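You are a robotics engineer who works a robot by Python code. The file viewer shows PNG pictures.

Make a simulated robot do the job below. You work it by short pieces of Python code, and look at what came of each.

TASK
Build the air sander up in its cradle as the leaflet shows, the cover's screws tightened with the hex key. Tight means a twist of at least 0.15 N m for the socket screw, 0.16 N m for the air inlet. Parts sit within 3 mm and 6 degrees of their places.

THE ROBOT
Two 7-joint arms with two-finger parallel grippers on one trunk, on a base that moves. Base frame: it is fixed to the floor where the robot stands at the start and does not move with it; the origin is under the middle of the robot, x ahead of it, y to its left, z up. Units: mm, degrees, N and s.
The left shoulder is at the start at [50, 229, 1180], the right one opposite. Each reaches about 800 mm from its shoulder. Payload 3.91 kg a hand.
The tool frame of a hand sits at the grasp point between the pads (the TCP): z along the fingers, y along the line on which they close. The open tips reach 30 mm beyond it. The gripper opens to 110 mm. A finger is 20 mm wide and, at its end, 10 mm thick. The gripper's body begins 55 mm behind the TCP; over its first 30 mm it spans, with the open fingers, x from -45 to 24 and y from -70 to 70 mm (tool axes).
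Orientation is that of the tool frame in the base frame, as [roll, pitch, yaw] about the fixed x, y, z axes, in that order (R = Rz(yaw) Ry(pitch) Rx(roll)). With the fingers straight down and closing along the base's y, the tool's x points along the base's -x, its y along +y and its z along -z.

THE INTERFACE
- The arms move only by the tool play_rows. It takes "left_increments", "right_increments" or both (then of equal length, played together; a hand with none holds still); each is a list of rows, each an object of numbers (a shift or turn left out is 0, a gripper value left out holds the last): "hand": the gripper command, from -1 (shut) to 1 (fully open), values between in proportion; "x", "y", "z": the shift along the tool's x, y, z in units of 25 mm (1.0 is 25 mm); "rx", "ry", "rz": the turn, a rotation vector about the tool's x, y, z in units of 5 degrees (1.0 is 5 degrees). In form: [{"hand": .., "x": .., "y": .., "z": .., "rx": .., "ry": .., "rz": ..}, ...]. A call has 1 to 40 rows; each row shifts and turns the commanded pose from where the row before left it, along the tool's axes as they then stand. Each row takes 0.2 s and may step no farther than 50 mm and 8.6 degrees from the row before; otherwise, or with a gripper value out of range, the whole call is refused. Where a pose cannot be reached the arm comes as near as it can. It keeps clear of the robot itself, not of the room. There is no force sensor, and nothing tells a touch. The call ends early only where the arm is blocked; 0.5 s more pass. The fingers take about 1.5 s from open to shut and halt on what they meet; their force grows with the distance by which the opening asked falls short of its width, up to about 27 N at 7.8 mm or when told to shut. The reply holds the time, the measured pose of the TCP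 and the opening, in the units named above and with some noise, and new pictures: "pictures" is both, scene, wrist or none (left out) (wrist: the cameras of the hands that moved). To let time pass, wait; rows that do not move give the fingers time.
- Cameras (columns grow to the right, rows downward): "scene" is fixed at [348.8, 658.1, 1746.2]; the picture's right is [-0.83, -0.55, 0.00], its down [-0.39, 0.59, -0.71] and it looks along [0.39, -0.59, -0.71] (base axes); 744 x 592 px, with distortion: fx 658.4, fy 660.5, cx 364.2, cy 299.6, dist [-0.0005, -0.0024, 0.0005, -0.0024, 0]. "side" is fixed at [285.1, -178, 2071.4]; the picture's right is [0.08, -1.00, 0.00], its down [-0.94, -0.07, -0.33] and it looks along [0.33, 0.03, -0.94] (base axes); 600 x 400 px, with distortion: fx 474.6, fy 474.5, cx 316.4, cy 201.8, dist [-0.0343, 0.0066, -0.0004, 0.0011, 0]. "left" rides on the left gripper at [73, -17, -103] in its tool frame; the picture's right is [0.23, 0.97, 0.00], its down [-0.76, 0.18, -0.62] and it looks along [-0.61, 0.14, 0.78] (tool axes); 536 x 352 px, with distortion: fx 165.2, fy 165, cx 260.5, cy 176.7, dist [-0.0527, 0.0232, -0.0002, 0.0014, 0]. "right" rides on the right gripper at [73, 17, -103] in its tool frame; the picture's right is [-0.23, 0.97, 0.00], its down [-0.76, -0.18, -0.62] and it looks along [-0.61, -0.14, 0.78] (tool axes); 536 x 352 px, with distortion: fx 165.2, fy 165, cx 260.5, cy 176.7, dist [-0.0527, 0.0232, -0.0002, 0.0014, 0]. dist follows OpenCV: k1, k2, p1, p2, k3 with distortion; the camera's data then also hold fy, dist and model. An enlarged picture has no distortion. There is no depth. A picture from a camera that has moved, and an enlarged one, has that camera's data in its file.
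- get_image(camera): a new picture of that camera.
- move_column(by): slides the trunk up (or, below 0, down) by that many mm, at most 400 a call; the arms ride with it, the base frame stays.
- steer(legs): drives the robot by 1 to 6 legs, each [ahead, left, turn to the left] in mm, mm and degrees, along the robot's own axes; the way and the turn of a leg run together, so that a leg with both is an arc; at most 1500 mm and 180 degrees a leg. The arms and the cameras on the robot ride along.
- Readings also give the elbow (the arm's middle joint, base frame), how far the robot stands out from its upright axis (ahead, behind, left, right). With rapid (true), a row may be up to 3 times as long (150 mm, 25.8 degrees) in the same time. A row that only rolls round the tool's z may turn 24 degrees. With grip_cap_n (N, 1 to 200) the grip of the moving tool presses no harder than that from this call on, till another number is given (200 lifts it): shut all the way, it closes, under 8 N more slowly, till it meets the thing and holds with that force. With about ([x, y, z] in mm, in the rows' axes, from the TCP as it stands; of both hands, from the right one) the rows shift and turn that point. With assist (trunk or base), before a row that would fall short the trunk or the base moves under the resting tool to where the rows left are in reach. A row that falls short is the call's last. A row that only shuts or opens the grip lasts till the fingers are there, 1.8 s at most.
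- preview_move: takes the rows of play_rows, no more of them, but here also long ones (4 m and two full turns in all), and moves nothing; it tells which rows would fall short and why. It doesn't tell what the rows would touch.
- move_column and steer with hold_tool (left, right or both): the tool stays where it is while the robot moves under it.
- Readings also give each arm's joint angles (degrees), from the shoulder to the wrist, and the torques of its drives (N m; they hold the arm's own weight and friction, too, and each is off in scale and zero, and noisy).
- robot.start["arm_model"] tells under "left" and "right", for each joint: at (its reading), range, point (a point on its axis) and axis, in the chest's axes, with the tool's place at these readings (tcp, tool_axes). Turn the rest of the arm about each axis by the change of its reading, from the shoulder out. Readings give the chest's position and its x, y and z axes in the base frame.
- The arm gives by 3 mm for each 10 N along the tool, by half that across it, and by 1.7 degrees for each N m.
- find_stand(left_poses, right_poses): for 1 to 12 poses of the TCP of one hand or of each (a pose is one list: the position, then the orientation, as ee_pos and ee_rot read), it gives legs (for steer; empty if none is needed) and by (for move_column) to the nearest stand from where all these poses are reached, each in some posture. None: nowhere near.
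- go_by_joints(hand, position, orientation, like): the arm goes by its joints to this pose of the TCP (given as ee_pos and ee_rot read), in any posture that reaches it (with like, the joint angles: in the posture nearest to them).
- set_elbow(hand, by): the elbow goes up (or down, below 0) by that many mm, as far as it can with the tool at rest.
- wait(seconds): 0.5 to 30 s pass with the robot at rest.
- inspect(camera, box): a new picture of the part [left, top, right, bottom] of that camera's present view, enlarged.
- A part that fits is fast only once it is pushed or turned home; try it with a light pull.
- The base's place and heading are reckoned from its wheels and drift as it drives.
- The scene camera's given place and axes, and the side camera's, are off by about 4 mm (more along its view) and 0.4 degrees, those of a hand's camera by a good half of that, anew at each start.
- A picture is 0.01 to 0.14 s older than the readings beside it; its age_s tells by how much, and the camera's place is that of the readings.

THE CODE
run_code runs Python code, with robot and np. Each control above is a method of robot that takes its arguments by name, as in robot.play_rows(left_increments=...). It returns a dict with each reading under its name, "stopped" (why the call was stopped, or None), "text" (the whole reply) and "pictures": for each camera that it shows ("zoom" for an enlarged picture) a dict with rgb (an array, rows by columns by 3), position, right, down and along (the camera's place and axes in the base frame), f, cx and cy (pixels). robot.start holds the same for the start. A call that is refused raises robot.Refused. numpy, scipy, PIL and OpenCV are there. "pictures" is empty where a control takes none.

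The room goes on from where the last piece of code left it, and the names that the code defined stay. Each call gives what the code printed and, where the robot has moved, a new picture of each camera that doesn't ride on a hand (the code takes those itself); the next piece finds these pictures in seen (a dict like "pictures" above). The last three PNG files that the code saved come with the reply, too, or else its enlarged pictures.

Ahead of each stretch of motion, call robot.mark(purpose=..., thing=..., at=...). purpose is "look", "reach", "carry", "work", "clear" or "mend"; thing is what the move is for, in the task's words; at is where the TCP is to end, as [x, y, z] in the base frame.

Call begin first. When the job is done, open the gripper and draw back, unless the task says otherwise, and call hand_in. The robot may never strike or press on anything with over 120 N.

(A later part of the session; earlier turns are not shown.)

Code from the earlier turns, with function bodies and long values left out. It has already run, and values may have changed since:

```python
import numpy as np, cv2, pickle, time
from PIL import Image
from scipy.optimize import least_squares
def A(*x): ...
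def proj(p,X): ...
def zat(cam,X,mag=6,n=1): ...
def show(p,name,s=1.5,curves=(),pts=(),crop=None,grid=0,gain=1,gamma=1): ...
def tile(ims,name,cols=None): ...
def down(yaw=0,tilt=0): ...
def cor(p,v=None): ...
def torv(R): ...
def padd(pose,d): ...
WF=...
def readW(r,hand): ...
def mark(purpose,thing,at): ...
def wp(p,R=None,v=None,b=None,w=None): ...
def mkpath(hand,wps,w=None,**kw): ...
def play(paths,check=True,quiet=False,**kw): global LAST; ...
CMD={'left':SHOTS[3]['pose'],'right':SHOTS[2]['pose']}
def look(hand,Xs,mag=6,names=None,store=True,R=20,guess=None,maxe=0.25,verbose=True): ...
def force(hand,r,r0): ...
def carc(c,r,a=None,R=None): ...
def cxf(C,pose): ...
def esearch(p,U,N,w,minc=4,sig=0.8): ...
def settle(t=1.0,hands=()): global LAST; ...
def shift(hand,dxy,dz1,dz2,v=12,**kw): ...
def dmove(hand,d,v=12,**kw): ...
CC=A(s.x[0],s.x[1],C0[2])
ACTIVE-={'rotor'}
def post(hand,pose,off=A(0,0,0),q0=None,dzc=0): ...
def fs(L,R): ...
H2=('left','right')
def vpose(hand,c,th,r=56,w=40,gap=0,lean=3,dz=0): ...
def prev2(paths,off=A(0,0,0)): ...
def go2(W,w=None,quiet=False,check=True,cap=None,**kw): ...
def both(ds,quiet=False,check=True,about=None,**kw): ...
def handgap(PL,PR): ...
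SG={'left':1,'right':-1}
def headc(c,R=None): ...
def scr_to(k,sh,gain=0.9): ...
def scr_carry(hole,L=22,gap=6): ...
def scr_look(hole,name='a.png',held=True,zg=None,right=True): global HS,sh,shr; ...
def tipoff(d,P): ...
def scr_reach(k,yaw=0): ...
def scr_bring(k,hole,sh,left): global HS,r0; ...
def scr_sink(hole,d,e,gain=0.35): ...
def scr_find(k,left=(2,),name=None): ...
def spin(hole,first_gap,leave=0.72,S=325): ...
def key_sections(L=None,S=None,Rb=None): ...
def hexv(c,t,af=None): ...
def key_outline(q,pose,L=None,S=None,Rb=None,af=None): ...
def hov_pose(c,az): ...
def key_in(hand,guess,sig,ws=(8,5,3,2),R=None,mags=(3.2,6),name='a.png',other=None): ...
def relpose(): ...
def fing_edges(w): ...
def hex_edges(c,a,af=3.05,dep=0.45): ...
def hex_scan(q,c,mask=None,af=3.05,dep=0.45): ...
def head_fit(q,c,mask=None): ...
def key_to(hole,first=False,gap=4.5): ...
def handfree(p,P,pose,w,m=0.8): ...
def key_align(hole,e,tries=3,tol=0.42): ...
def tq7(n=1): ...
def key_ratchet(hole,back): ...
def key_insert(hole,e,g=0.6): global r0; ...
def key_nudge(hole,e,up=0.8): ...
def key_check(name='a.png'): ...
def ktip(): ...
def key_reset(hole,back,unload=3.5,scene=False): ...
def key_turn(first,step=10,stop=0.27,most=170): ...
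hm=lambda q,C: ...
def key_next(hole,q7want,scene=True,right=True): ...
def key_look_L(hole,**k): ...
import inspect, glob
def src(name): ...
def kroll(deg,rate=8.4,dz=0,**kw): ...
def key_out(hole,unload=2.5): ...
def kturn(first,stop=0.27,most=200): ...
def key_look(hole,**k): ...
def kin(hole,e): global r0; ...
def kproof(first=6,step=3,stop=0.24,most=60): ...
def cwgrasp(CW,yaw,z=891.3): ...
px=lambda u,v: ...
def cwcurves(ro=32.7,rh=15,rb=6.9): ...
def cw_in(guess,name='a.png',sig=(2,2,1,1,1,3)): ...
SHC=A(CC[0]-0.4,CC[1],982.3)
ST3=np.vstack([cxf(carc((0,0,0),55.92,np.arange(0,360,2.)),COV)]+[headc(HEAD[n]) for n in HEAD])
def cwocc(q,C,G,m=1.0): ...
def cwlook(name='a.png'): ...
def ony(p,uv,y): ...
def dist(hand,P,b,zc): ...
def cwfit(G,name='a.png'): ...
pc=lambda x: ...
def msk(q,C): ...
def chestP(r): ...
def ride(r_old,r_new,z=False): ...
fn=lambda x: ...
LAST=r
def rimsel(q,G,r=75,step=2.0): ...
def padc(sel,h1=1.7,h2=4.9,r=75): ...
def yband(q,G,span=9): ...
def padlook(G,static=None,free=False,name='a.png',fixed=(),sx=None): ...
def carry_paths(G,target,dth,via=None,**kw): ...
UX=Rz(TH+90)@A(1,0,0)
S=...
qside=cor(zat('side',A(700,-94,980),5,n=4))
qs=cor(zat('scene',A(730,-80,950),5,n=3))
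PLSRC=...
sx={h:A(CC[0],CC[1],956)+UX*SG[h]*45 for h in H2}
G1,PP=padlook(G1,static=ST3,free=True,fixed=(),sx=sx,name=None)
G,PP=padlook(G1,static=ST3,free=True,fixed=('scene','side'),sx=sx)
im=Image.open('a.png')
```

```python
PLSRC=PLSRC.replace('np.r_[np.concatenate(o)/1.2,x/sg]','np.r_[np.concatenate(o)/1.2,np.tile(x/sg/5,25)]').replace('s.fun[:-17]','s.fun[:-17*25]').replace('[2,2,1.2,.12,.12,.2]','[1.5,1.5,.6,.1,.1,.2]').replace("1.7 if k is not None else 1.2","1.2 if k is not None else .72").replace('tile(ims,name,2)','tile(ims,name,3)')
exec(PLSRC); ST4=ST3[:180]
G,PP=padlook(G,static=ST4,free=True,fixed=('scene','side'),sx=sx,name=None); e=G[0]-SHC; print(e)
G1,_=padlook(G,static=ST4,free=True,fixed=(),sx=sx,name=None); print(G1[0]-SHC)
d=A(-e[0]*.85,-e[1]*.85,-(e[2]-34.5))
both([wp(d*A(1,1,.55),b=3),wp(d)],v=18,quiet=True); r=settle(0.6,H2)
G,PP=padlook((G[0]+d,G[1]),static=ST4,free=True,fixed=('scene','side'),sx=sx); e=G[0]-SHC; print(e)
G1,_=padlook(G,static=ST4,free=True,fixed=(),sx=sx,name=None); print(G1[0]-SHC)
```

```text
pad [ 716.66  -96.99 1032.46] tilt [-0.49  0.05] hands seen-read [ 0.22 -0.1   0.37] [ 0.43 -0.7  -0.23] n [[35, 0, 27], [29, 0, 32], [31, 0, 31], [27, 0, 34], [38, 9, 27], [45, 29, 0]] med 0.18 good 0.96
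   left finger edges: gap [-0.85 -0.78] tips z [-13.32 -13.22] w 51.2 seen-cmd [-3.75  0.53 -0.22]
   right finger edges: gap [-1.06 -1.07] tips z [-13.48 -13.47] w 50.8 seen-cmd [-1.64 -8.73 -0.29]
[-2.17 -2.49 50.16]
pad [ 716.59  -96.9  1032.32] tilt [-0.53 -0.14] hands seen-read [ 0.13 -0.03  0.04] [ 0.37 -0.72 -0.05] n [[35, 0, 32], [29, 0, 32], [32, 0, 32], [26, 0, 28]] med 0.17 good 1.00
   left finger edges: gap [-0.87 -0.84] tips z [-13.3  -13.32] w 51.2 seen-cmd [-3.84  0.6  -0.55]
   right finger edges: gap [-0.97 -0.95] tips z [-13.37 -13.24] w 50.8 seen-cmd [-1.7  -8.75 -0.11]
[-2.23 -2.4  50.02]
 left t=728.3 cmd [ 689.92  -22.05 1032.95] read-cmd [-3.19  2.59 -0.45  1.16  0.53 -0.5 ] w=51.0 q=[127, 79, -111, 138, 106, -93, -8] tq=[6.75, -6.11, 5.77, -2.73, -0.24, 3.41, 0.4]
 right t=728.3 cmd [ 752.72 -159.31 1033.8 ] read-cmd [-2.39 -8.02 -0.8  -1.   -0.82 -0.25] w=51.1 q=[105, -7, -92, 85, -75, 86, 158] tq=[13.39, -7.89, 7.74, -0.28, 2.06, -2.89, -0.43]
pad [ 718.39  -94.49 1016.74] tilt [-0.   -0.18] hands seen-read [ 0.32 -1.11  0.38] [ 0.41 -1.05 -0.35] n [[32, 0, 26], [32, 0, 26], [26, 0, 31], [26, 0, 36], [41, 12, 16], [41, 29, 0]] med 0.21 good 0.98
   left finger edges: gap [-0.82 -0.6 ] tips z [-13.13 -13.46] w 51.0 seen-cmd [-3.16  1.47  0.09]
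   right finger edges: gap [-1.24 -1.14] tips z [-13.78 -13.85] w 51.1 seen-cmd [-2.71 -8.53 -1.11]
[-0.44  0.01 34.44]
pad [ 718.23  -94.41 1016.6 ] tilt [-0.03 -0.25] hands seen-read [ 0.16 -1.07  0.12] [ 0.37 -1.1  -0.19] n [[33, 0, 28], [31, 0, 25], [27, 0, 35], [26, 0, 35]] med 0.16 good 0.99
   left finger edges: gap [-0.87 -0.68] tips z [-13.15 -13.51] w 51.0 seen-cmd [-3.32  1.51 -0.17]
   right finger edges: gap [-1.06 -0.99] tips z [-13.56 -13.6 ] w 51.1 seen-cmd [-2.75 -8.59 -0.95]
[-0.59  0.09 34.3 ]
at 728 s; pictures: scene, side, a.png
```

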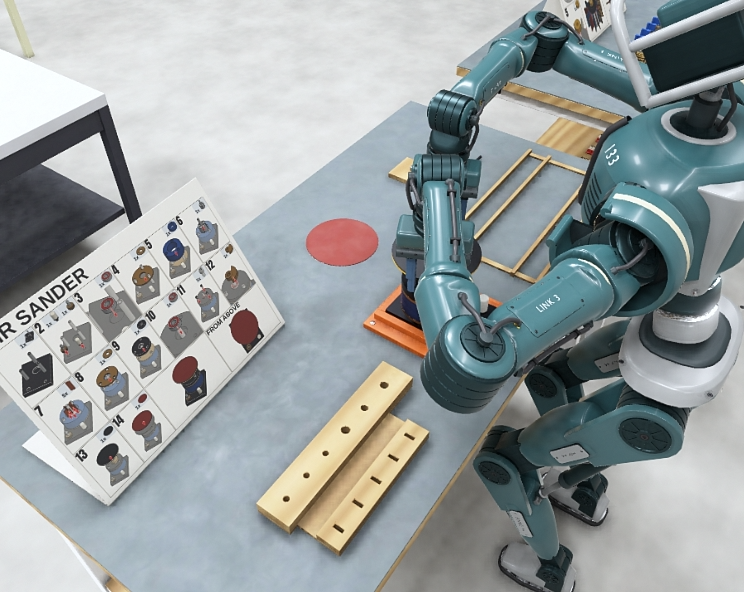

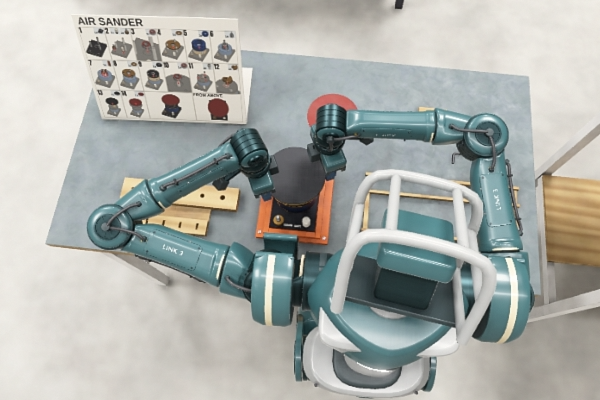

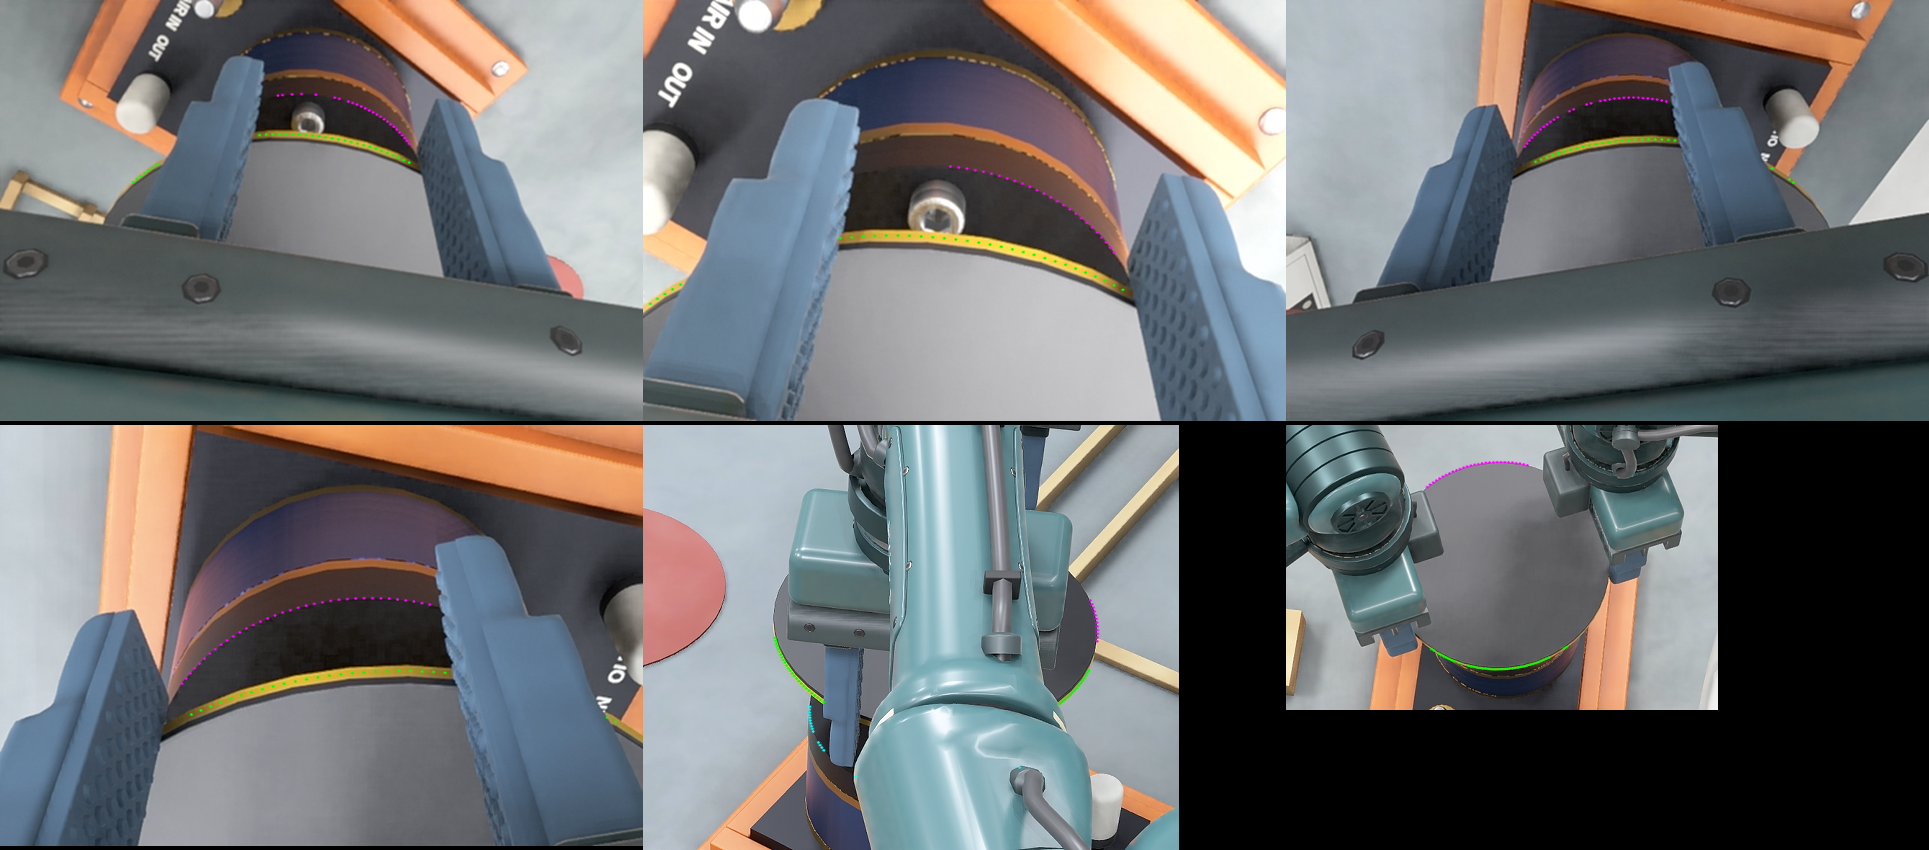

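```python
R1=LAST
def vf(r): 
    F=[force(h,r,R1) for h in H2]; print('F',F[0],F[1],'sum',F[0]+F[1]); return F[0]+F[1]
d=A(0.4,0,-10); both([wp(A(0.4,0,-2),b=1),wp(d)],v=8,quiet=True); r=settle(0.5,H2); F=vf(r)
G,PP=padlook((G[0]+d,G[1]),static=ST4,free=True,fixed=('scene','side'),sx=sx,name=None); e=G[0]-SHC; print(e)
```

```text
left t=730.5 cmd [ 690.32  -22.05 1022.95] read-cmd [-2.88  1.19  0.15  1.16  0.53 -0.3 ] w=51.0 q=[125, 79, -112, 138, 105, -92, -8] tq=[6.85, -6.27, 5.92, -2.01, -0.22, 3.57, 0.32]
 right t=730.5 cmd [ 753.12 -159.31 1023.8 ] read-cmd [-2.29 -7.71 -2.6  -0.95 -0.69 -0.04] w=51.1 q=[104, -7, -92, 85, -75, 85, 157] tq=[12.87, -7.45, 7.37, -1.02, 1.81, -2.89, -0.33]
F [-0.07  0.97  0.  ] [-1.48 -0.13  1.  ] sum [-1.55  0.84  1.  ]
pad [ 719.01  -94.76 1006.68] tilt [ 0.49 -0.04] hands seen-read [-0.08 -0.61  0.52] [ 0.37 -0.36  0.17] n [[32, 0, 22], [30, 0, 25], [29, 0, 29], [29, 0, 30], [41, 12, 5], [49, 28, 0]] med 0.23 good 0.96
   left finger edges: gap [-1.07 -0.92] tips z [-13.53 -13.95] w 51.0 seen-cmd [-3.12  0.81  0.2 ]
   right finger edges: gap [-1.77 -1.68] tips z [-14.7  -14.68] w 51.1 seen-cmd [-2.43 -8.13 -2.66]
[ 0.18 -0.26 24.38]
at 731 s; pictures: scene, side, 2564_zoom.png, 2565_zoom.png, 2566_zoom.png
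```

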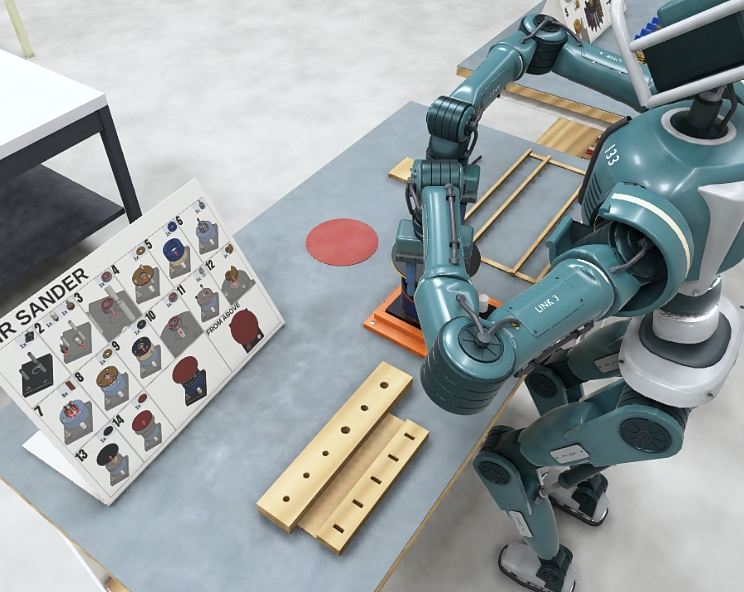

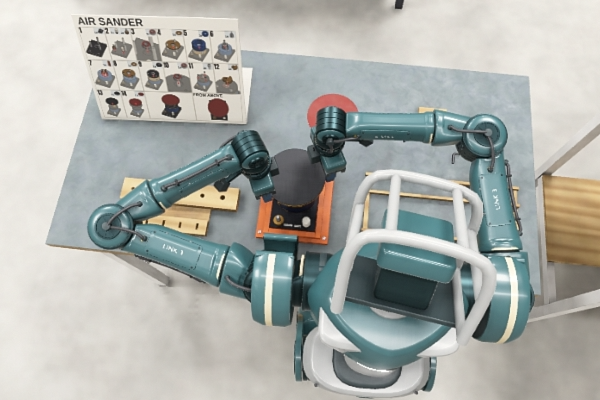

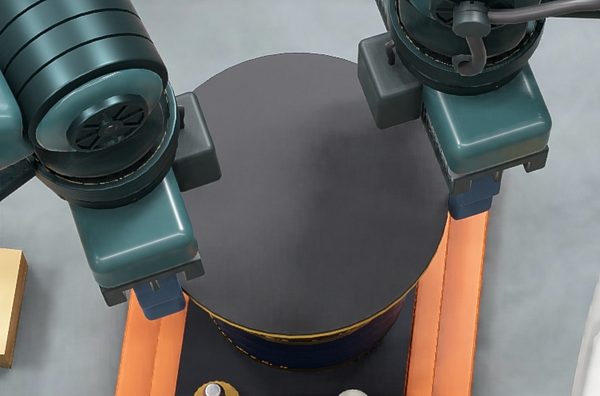

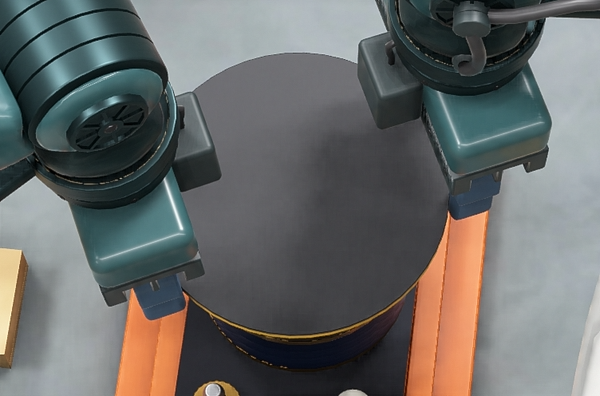

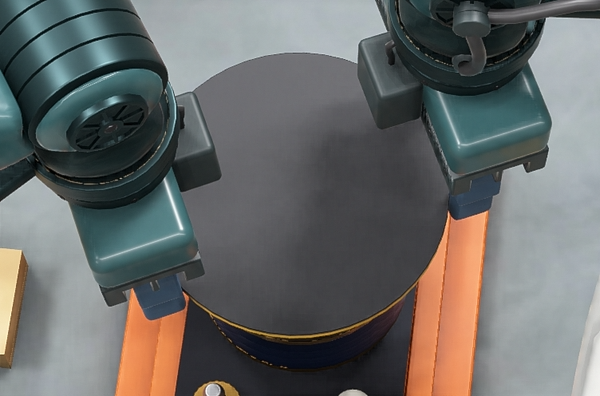

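```python
go2({'left':[wp(CMD['left'][0]-A(0,0,8.4),CMD['left'][1])],'right':[wp(CMD['right'][0]-A(0,0,7.4),CMD['right'][1])]},v=7,quiet=True); r=settle(0.5,H2); F=vf(r)
G,PP=padlook((G[0]-A(0,0,7),G[1]),static=ST4,free=True,fixed=('scene','side'),sx=sx); e=G[0]-SHC; print(e)
```

```text
left t=732.8 cmd [ 690.32  -22.05 1014.55] read-cmd [-4.38  0.99  4.05  1.02  0.58 -0.31] w=51.0 q=[126, 79, -114, 138, 103, -91, -8] tq=[5.19, -6.0, 4.2, -0.68, 0.12, 3.75, 0.35]
 right t=732.8 cmd [ 753.12 -159.31 1016.4 ] read-cmd [-2.49 -9.01  1.8  -0.64 -0.88  0.04] w=51.1 q=[103, -6, -93, 86, -76, 84, 158] tq=[11.0, -7.77, 5.98, -0.04, 1.88, -2.45, -0.31]
F [1.05 3.02 7.11] [-0.67  1.83  5.19] sum [ 0.38  4.85 12.3 ]
pad [ 718.5   -94.59 1002.21] tilt [-0.07 -0.24] hands seen-read [ 0.38 -0.1   0.19] [ 0.7   0.09 -0.05] n [[32, 0, 14], [29, 0, 23], [30, 0, 27], [29, 0, 27], [39, 11, 4], [51, 30, 0]] med 0.20 good 0.97
   left finger edges: gap [-0.83 -0.75] tips z [-13.2  -13.67] w 51.0 seen-cmd [-3.76  1.18  3.69]
   right finger edges: gap [-1.07 -1.02] tips z [-13.53 -13.83] w 51.1 seen-cmd [-2.48 -8.69  1.94]
[-0.32 -0.09 19.91]
at 733 s; pictures: scene, side, a.png
```

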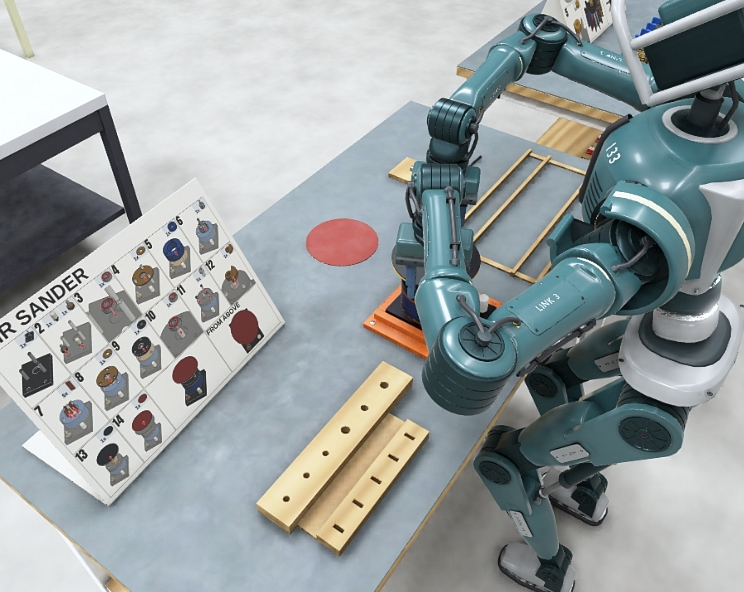

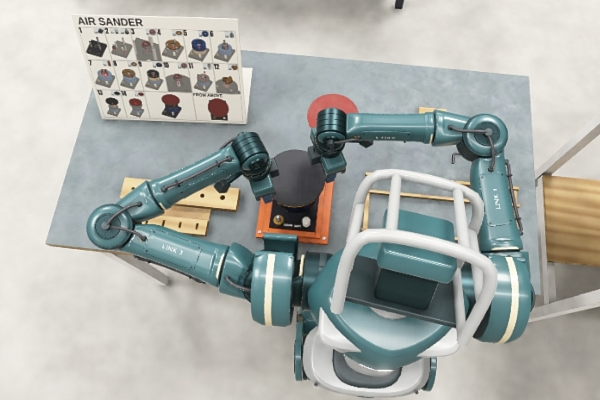

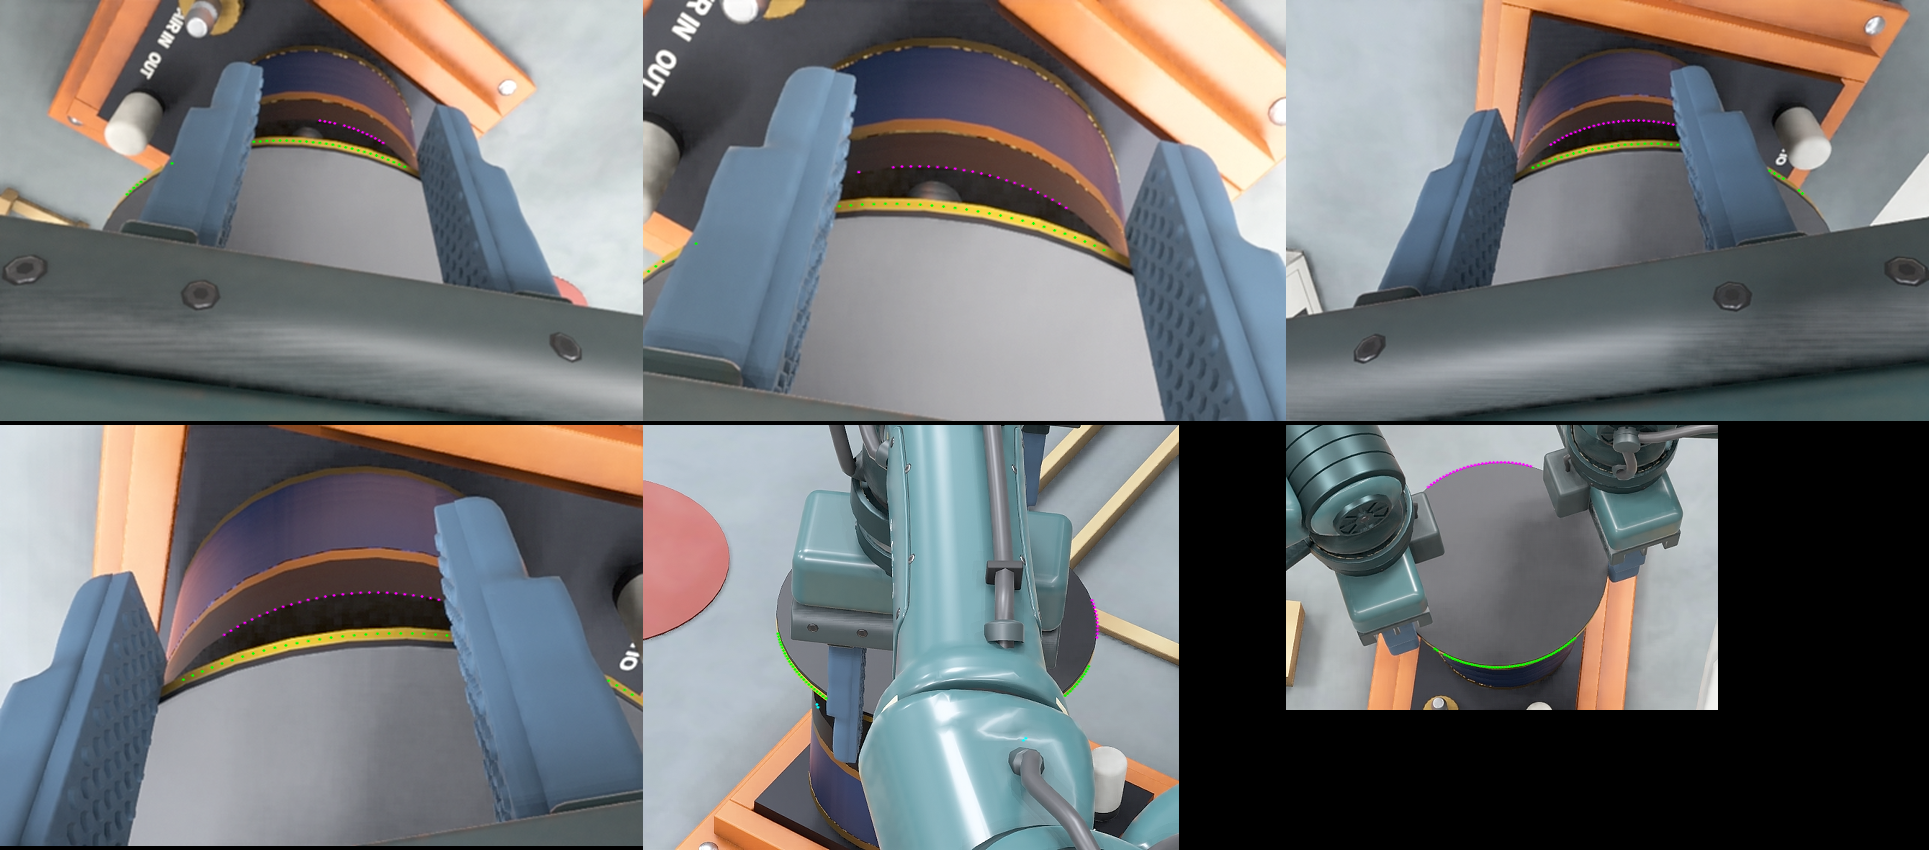

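```python
fs_=sorted(glob.glob('**/*zoom*.png',recursive=True)+glob.glob('../**/*zoom*.png',recursive=True)); print(len(fs_),fs_[-3:])
import os
print(os.listdir('.')[:20])
```

```text
2344 ['pics/995_zoom.png', 'pics/998_zoom.png', 'pics/999_zoom.png']
['now.json', 'lib13.py', '.link', 'lib9.py', 'lib3.py', '.new', 'lib12.py', 'a.png', 'lib4.py', '.mark', 'lib8.py', 'c.png', 'lib11.py', '.shown', 'lib10.py', 'lib6.py', 'lib15.py', 'lib14.py', 'lib2.py', 'printed.txt']
at 733 s; pictures: none, as the robot has not moved
```

```python
import json
fl=sorted(glob.glob('pics/*_zoom.png'),key=lambda s:int(os.path.basename(s).split('_')[0]))[-190:]
th=[]
for f in fl:
    im=Image.open(f)
    if im.size[0]>700: th.append((f,np.array(im.convert('RGB').resize((186,148)))))
print([(i,os.path.basename(f)) for i,(f,_) in enumerate(th)][:40]); tile([t for f,t in th[:60]],'a.png',10); print(Image.open(th[0][0]).info)
```

```text
[(0, '2253_zoom.png'), (1, '2254_zoom.png'), (2, '2256_zoom.png'), (3, '2257_zoom.png'), (4, '2258_zoom.png'), (5, '2259_zoom.png'), (6, '2260_zoom.png'), (7, '2261_zoom.png'), (8, '2262_zoom.png'), (9, '2263_zoom.png'), (10, '2264_zoom.png'), (11, '2265_zoom.png'), (12, '2266_zoom.png'), (13, '2267_zoom.png'), (14, '2268_zoom.png'), (15, '2269_zoom.png'), (16, '2270_zoom.png'), (17, '2271_zoom.png'), (18, '2285_zoom.png'), (19, '2286_zoom.png'), (20, '2287_zoom.png'), (21, '2353_zoom.png'), (22, '2372_zoom.png'), (23, '2373_zoom.png'), (24, '2374_zoom.png'), (25, '2375_zoom.png'), (26, '2380_zoom.png'), (27, '2381_zoom.png'), (28, '2382_zoom.png'), (29, '2383_zoom.png'), (30, '2391_zoom.png'), (31, '2392_zoom.png'), (32, '2393_zoom.png'), (33, '2394_zoom.png'), (34, '2395_zoom.png'), (35, '2396_zoom.png'), (36, '2438_zoom.png'), (37, '2439_zoom.png'), (38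, '2440_zoom.png'), (39, '2452_zoom.png')]
{}
at 733 s; pictures: a.png
```

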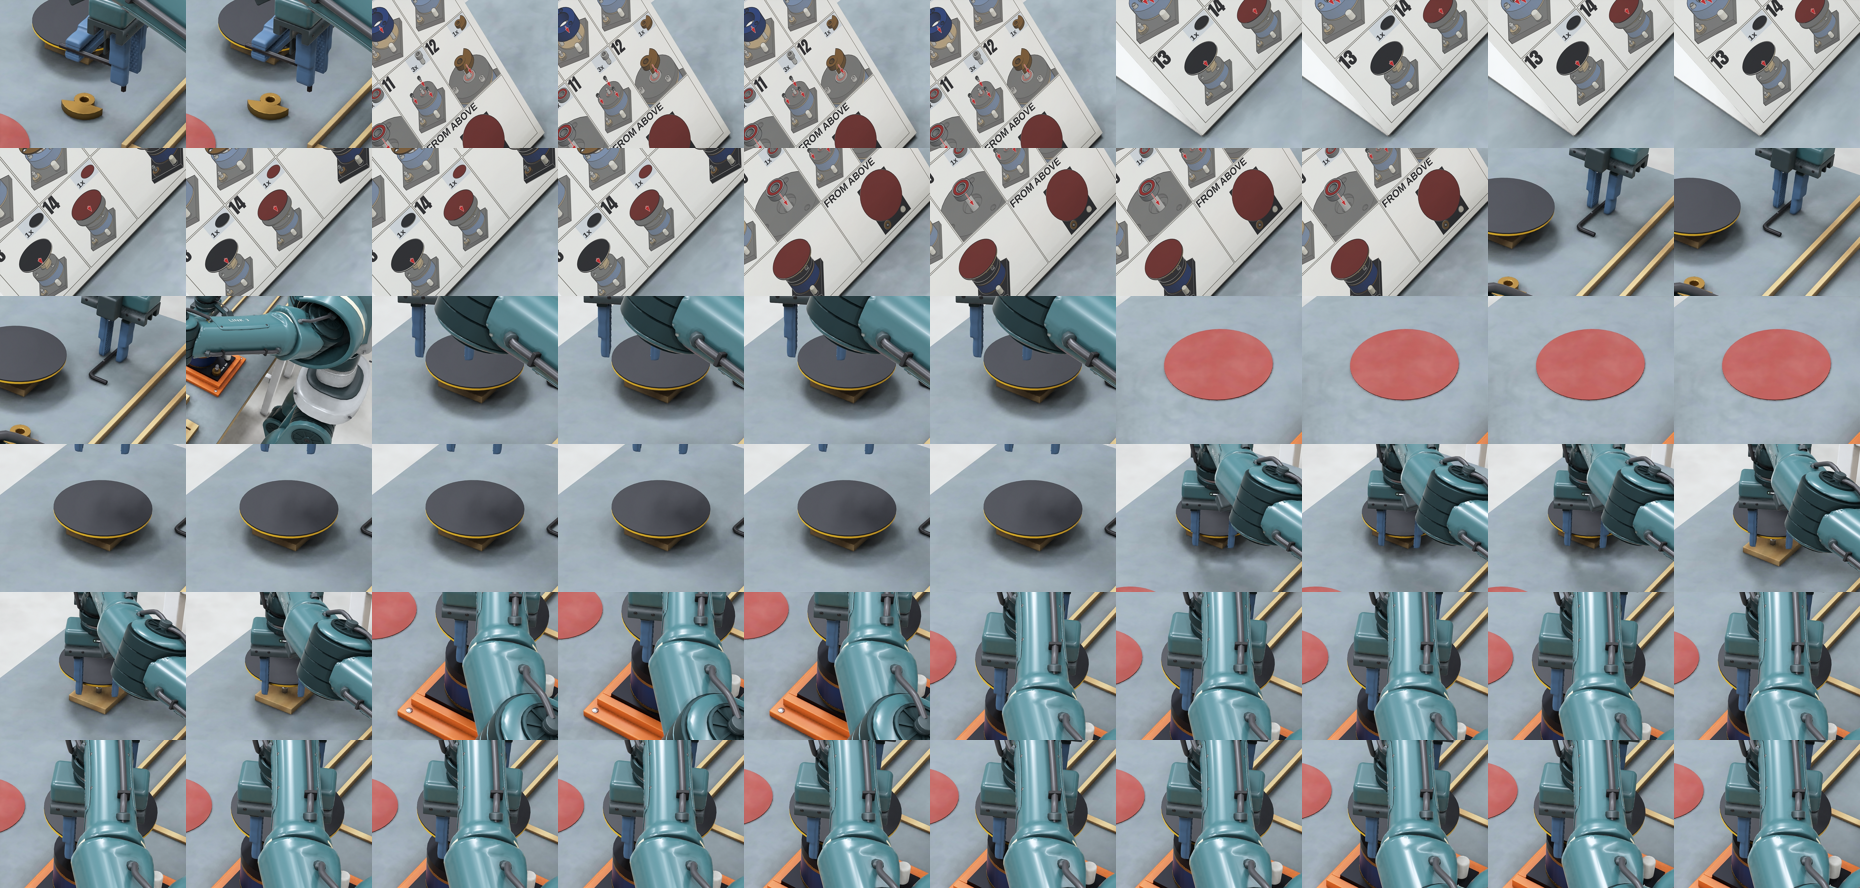

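```python
im=np.mean([np.array(Image.open(th[i][0]).convert('RGB'),float) for i in (39,40,41)],0).astype(np.uint8)
qz=cor(zat('scene',A(978.65,-462.42,937.89),5)); qz=dict(qz); qz['rgb']=im
c0=A(978.9,-461.9,871.3)
tile([show(qz,None,10,crop=(360,345,430,420),gamma=.6,curves=[carc(c0,6,np.arange(0,360,10.))[:,:3],carc(c0+A(0,0,10),6,np.arange(0,360,10.))[:,:3]]),show(qz,None,10,crop=(360,345,430,420),gamma=.6)],'a.png')
```

```text
at 733 s; pictures: a.png
```

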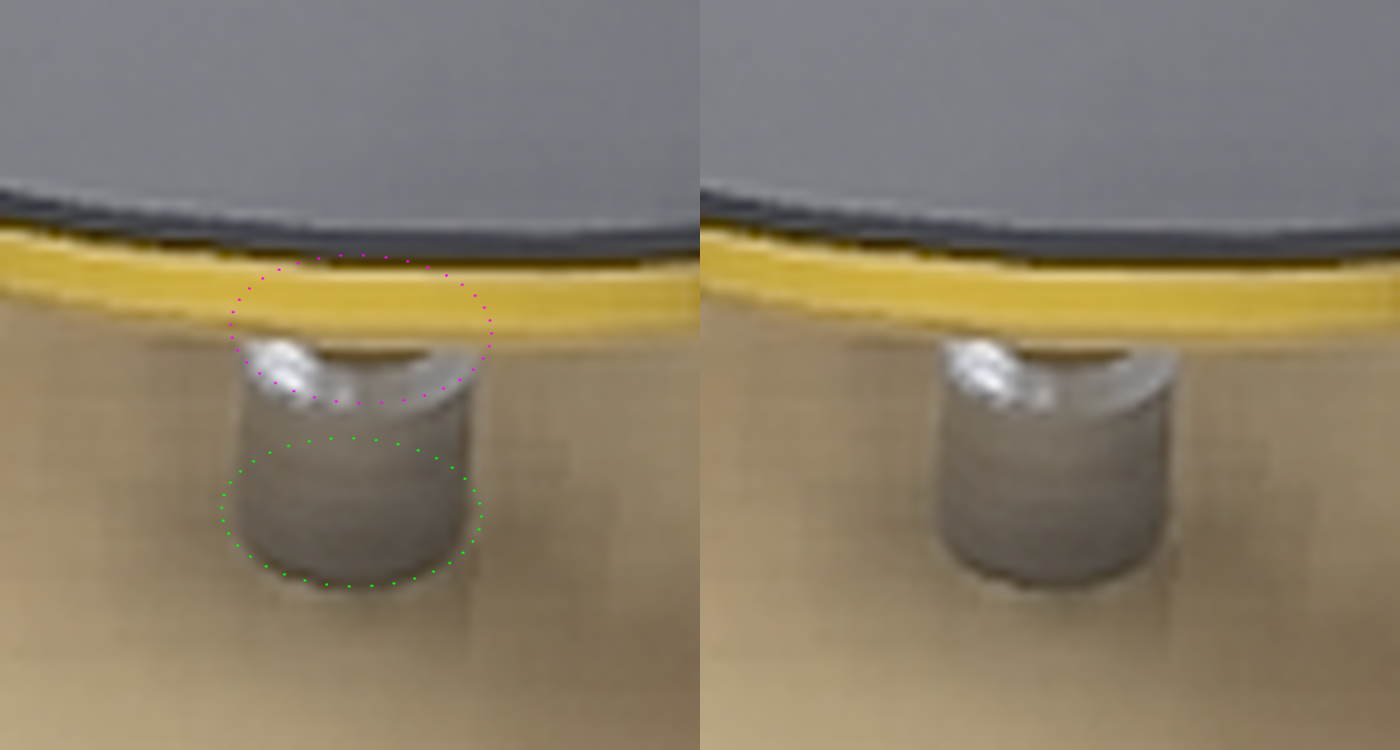

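```python
PADF=G; DISCW=(A(975.6,-176.2,860.4),np.eye(3)); DT=1.0; TD=-22; WD={'left':40,'right':10}; TBL=859.3
def dpose(h,c,th,gap,up,lean=0): return vpose(h,A(c[0],c[1],TBL+3),th,75,WD[h],gap,lean,up)
for th in (-26,-22,-18): print(th,[(round(dist(h,dpose(h,DISCW[0],th,0,0),(389,-301),1153)),post(h,dpose(h,DISCW[0],th,0,0))) for h in H2])
pl_,Rl=CMD['left']; pr,Rr=CMD['right']; HD={h:dpose(h,DISCW[0],TD,7,22) for h in H2}
RC_=down(-82); PRS=A(CC[0]-0.4,CC[1],1002.2+30.5)-A(-3.3,1,0)*A(1,0,0)
WL=[wp(pl_+A(0,0,3.3),Rl,v=15,b=0.5),wp(pl_+A(0,0,3.3)+UX*13,Rl,v=25,b=3),wp(pl_+A(0,0,38)+UX*13,Rl,v=70,b=10),wp(PRS+A(-8,30,24),RC_,v=60,b=15,w=4),wp(PRS+A(0,0,9),RC_,v=45)]
WR=[wp(pr+A(0,0,3.3),Rr,v=15,b=0.5),wp(pr+A(0,0,3.3)-UX*13,Rr,v=25,b=3),wp(pr+A(0,0,20)-UX*18,Rr,v=70,b=10),wp(A(850,-235,1030),down(100),b=50,w=WD['right']),wp(HD['right'][0]+A(-5,-5,50),HD['right'][1],b=25),wp(*HD['right'],v=80)]
PLp=mkpath('left',WL,None,v=150); PRp=mkpath('right',WR,None,v=190); n=max(len(PLp[0]),len(PRp[0])); pad_=lambda P:P+[P[-1]]*(n-len(P))
print(len(PLp[0]),len(PRp[0]),[round(handgap(a,b)) for a,b in zip(pad_(PLp[0]),pad_(PRp[0]))]); print(prev2({'left':pad_(PLp[0]),'right':pad_(PRp[0])}))
print([(a[0]-pl_).round(1).tolist() for a in PLp[0][:10]],PLp[1]); print([(a[0]-pr).round(1).tolist() for a in PRp[0][:10]],PRp[1])
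```

```text
-26 [(575, [93, 17, -117, 47, 110, -73, -90]), (571, [89, -5, -107, 50, -79, 77, 170])]
-22 [(570, [94, 19, -117, 50, 110, -73, -85]), (575, [87, -5, -102, 48, -84, 79, 165])]
-18 [(564, [94, 20, -117, 53, 109, -72, -80]), (579, [87, -6, -102, 46, -84, 80, 159])]
15 16 [57, 65, 74, 83, 91, 107, 119, 134, 150, 151, 155, 157, 160, 158, 154, 154]
every row is in reach
[[0.0, 0.0, 2.7], [-1.7, 3.9, 3.3], [-3.7, 8.4, 3.3], [-5.3, 11.9, 9.7], [-5.3, 11.9, 23.6], [-4.2, 9.9, 36.6], [1.2, -0.2, 38.9], [6.8, -10.7, 39.7], [12.4, -21.2, 40.5], [18.1, -31.7, 41.3]] [None, None, None, None, None, 4, 4, 4, 4, 4, None, None, None, None, None]
[[0.0, 0.0, 2.5], [1.6, -3.5, 3.3], [3.5, -7.9, 3.3], [5.7, -12.9, 6.9], [10.6, -18.5, 19.2], [28.2, -30.3, 18.5], [54.6, -47.7, 16.6], [84.8, -66.9, 12.5], [112.9, -81.3, 0.3], [134.0, -89.2, -16.0]] [None, None, None, None, 10, 10, 10, 10, None, None, None, None, None, None, None, None]
at 733 s; pictures: scene, side
```

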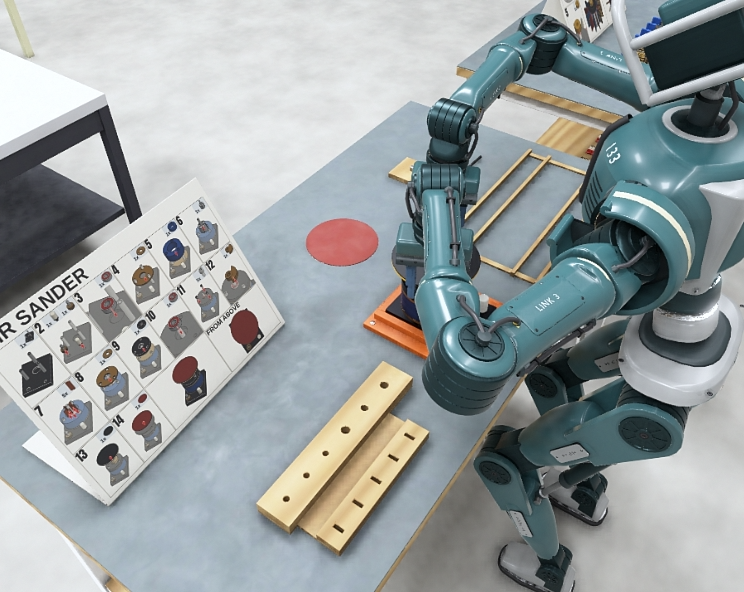

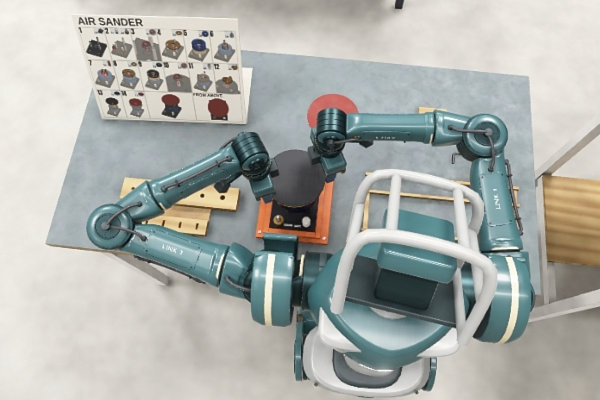

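```python
TD=-20; HD={h:dpose(h,DISCW[0],TD,7,22) for h in H2}
WL=[wp(pl_+A(0,0,3.3),Rl,v=15,b=0.5),wp(pl_+A(0,0,3.3)+UX*14,Rl,v=22,b=1),wp(pl_+A(0,0,38)+UX*15,Rl,v=70,b=10),wp(PRS+A(-8,30,24),RC_,v=60,b=15,w=4),wp(PRS+A(0,0,9),RC_,v=45)]
WR=[wp(pr+A(0,0,3.3),Rr,v=15,b=0.5),wp(pr+A(0,0,3.3)-UX*14,Rr,v=22,b=1),wp(pr+A(0,0,24)-UX*20,Rr,v=70,b=8),wp(A(850,-235,1030),down(100),b=50,w=WD['right']),wp(HD['right'][0]+A(-5,-5,50),HD['right'][1],b=25),wp(*HD['right'],v=80)]
mark('clear','pad',HD['right'][0])
play({'left':mkpath('left',WL,None,v=150),'right':mkpath('right',WR,None,v=190)},quiet=True); r=settle(0.6,H2)
def padfix(G,name='a.png'):
    """the seated pad from the two fixed cameras"""
    qq=[cor(zat('scene',G[0],5,n=4)),cor(zat('side',G[0],5,n=4))]; hp={h:readW(LAST,h) for h in H2}; x=np.zeros(5)
    for w in (5,3,2):
        Gx=padd(G,np.r_[x,0]); D=[]
        for q in qq:
            top=rimsel(q,Gx)[0]; top=top[np.all([handfree(q,cxf(top,Gx),hp[h],LAST[h+'_width'],3) for h in H2],0)]; Wc=cxf(top,Gx)
            U=proj(q,Wc[:,:3]); T=proj(q,Wc[:,:3]+.05*Wc[:,3:])-U; T/=np.linalg.norm(T,axis=1)[:,None]; N=np.stack([T[:,1],-T[:,0]],1); s=esearch(q,U,N,w); g=~np.isnan(s)
            D+=[(q,m) for m in (yband(q,Gx),(top[g],(U+N*s[:,None])[g],N[g])) if m is not None and len(m[0])]
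        res=lambda x:np.concatenate([((proj(q,cxf(m[0],padd(G,np.r_[x,0]))[:,:3])-m[1])*m[2]).sum(1) for q,m in D]+[x/A(5,5,5,3,3)])
        s=least_squares(res,x,loss='cauchy',f_scale=.7); x=s.x
    Gx=padd(G,np.r_[x,0]); print('pad',Gx[0],'tilt',torv(Gx[1])[:2],[len(m[0]) for q,m in D],np.median(abs(s.fun)).round(2))
    if name: tile([show(q,None,1.25,gamma=.75,curves=[cxf(m[0],Gx)[:,:3] for p,m in D if p is q]) for q in qq],name)
    return Gx
PADF=padfix(PADF); print(readW(r,'left')[0]-PADF[0])
```

```text
left t=737.1 cmd [ 722.13  -94.49 1041.7 ] read-cmd [-1.18 -1.89 -1.5   0.21 -0.07  0.21] w=5.0 q=[124, 57, -110, 131, 110, -86, -12] tq=[8.26, -2.69, 4.05, -1.65, 0.04, -0.02, 0.07]
 right t=737.1 cmd [ 944.19 -262.49  911.3 ] read-cmd [-4.53 -2.61  1.1   0.09 -0.03  0.51] w=10.3 q=[91, -3, -104, 53, -81, 80, 164] tq=[19.03, -0.75, 3.68, -1.69, 0.13, 0.28, -0.12]
pad [ 718.68  -94.57 1001.29] tilt [-0.07 -0.31] [14, 55, 63] 0.14
[ 2.26 -1.81 38.91]
at 737 s; pictures: scene, side, a.png
```

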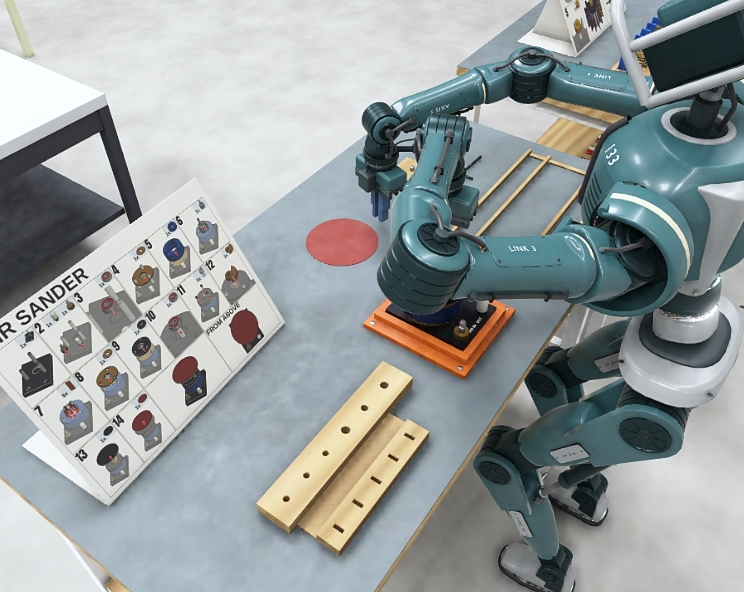

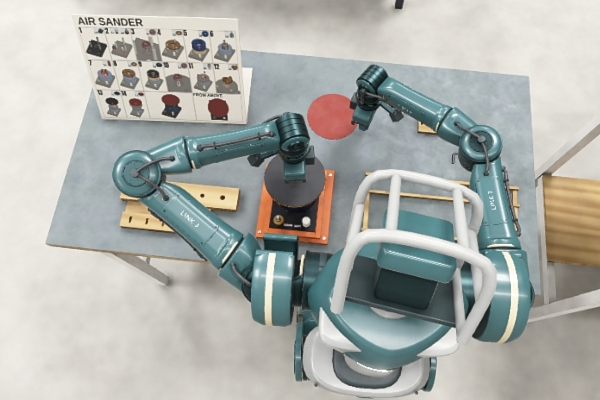

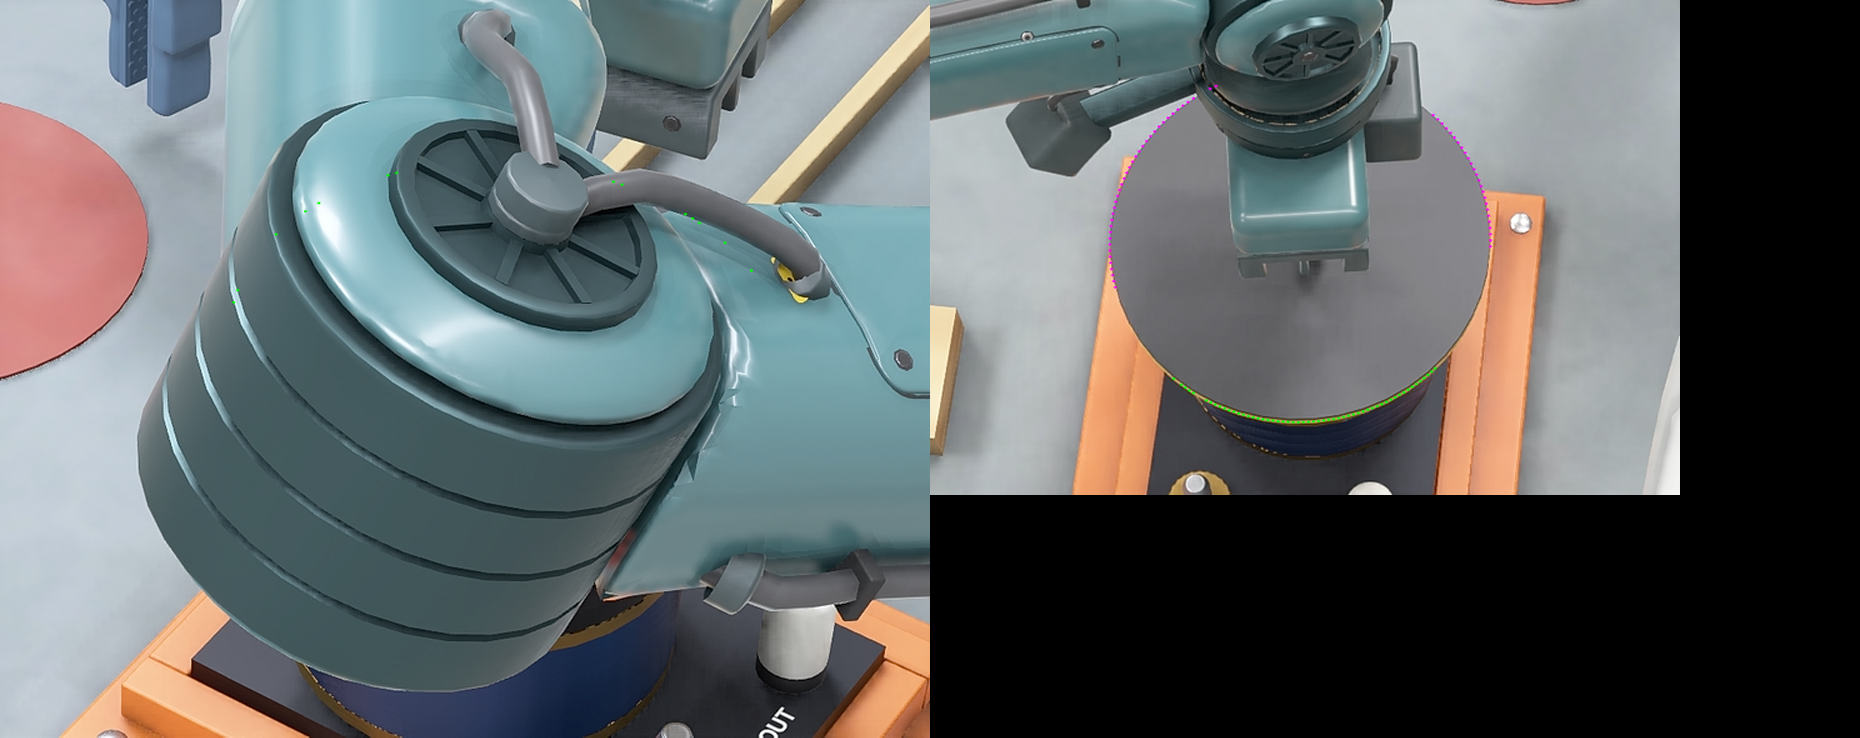

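```python
mark('work','pad',A(CC[0],CC[1],1032))
r0=LAST
shift('left',(-1.8,1.4),4,12.0,v=14,quiet=True); r=settle(0.5); print(readW(r,'left')[0],force('left',r,r0))
r=dmove('left',(0,0,-4),v=8,quiet=True); print(readW(r,'left')[0],force('left',r,r0))
r=dmove('left',(0,0,-5),v=8,quiet=True); r=settle(0.5); print(readW(r,'left')[0],force('left',r,r0))
_=padfix(PADF,name=None)
```

```text
[ 719.63  -94.59 1032.5 ] [-0.72  0.34  7.31]
[ 719.74  -94.79 1032.5 ] [-3.05  4.48 16.43]
[ 719.74  -94.89 1032.4 ] [-3.55  5.84 25.83]
pad [ 718.87  -94.85 1001.26] tilt [ 0.15 -0.26] [11, 56, 59] 0.15
at 741 s; pictures: scene, side, 2612_zoom.png, 2613_zoom.png, 2614_zoom.png
```

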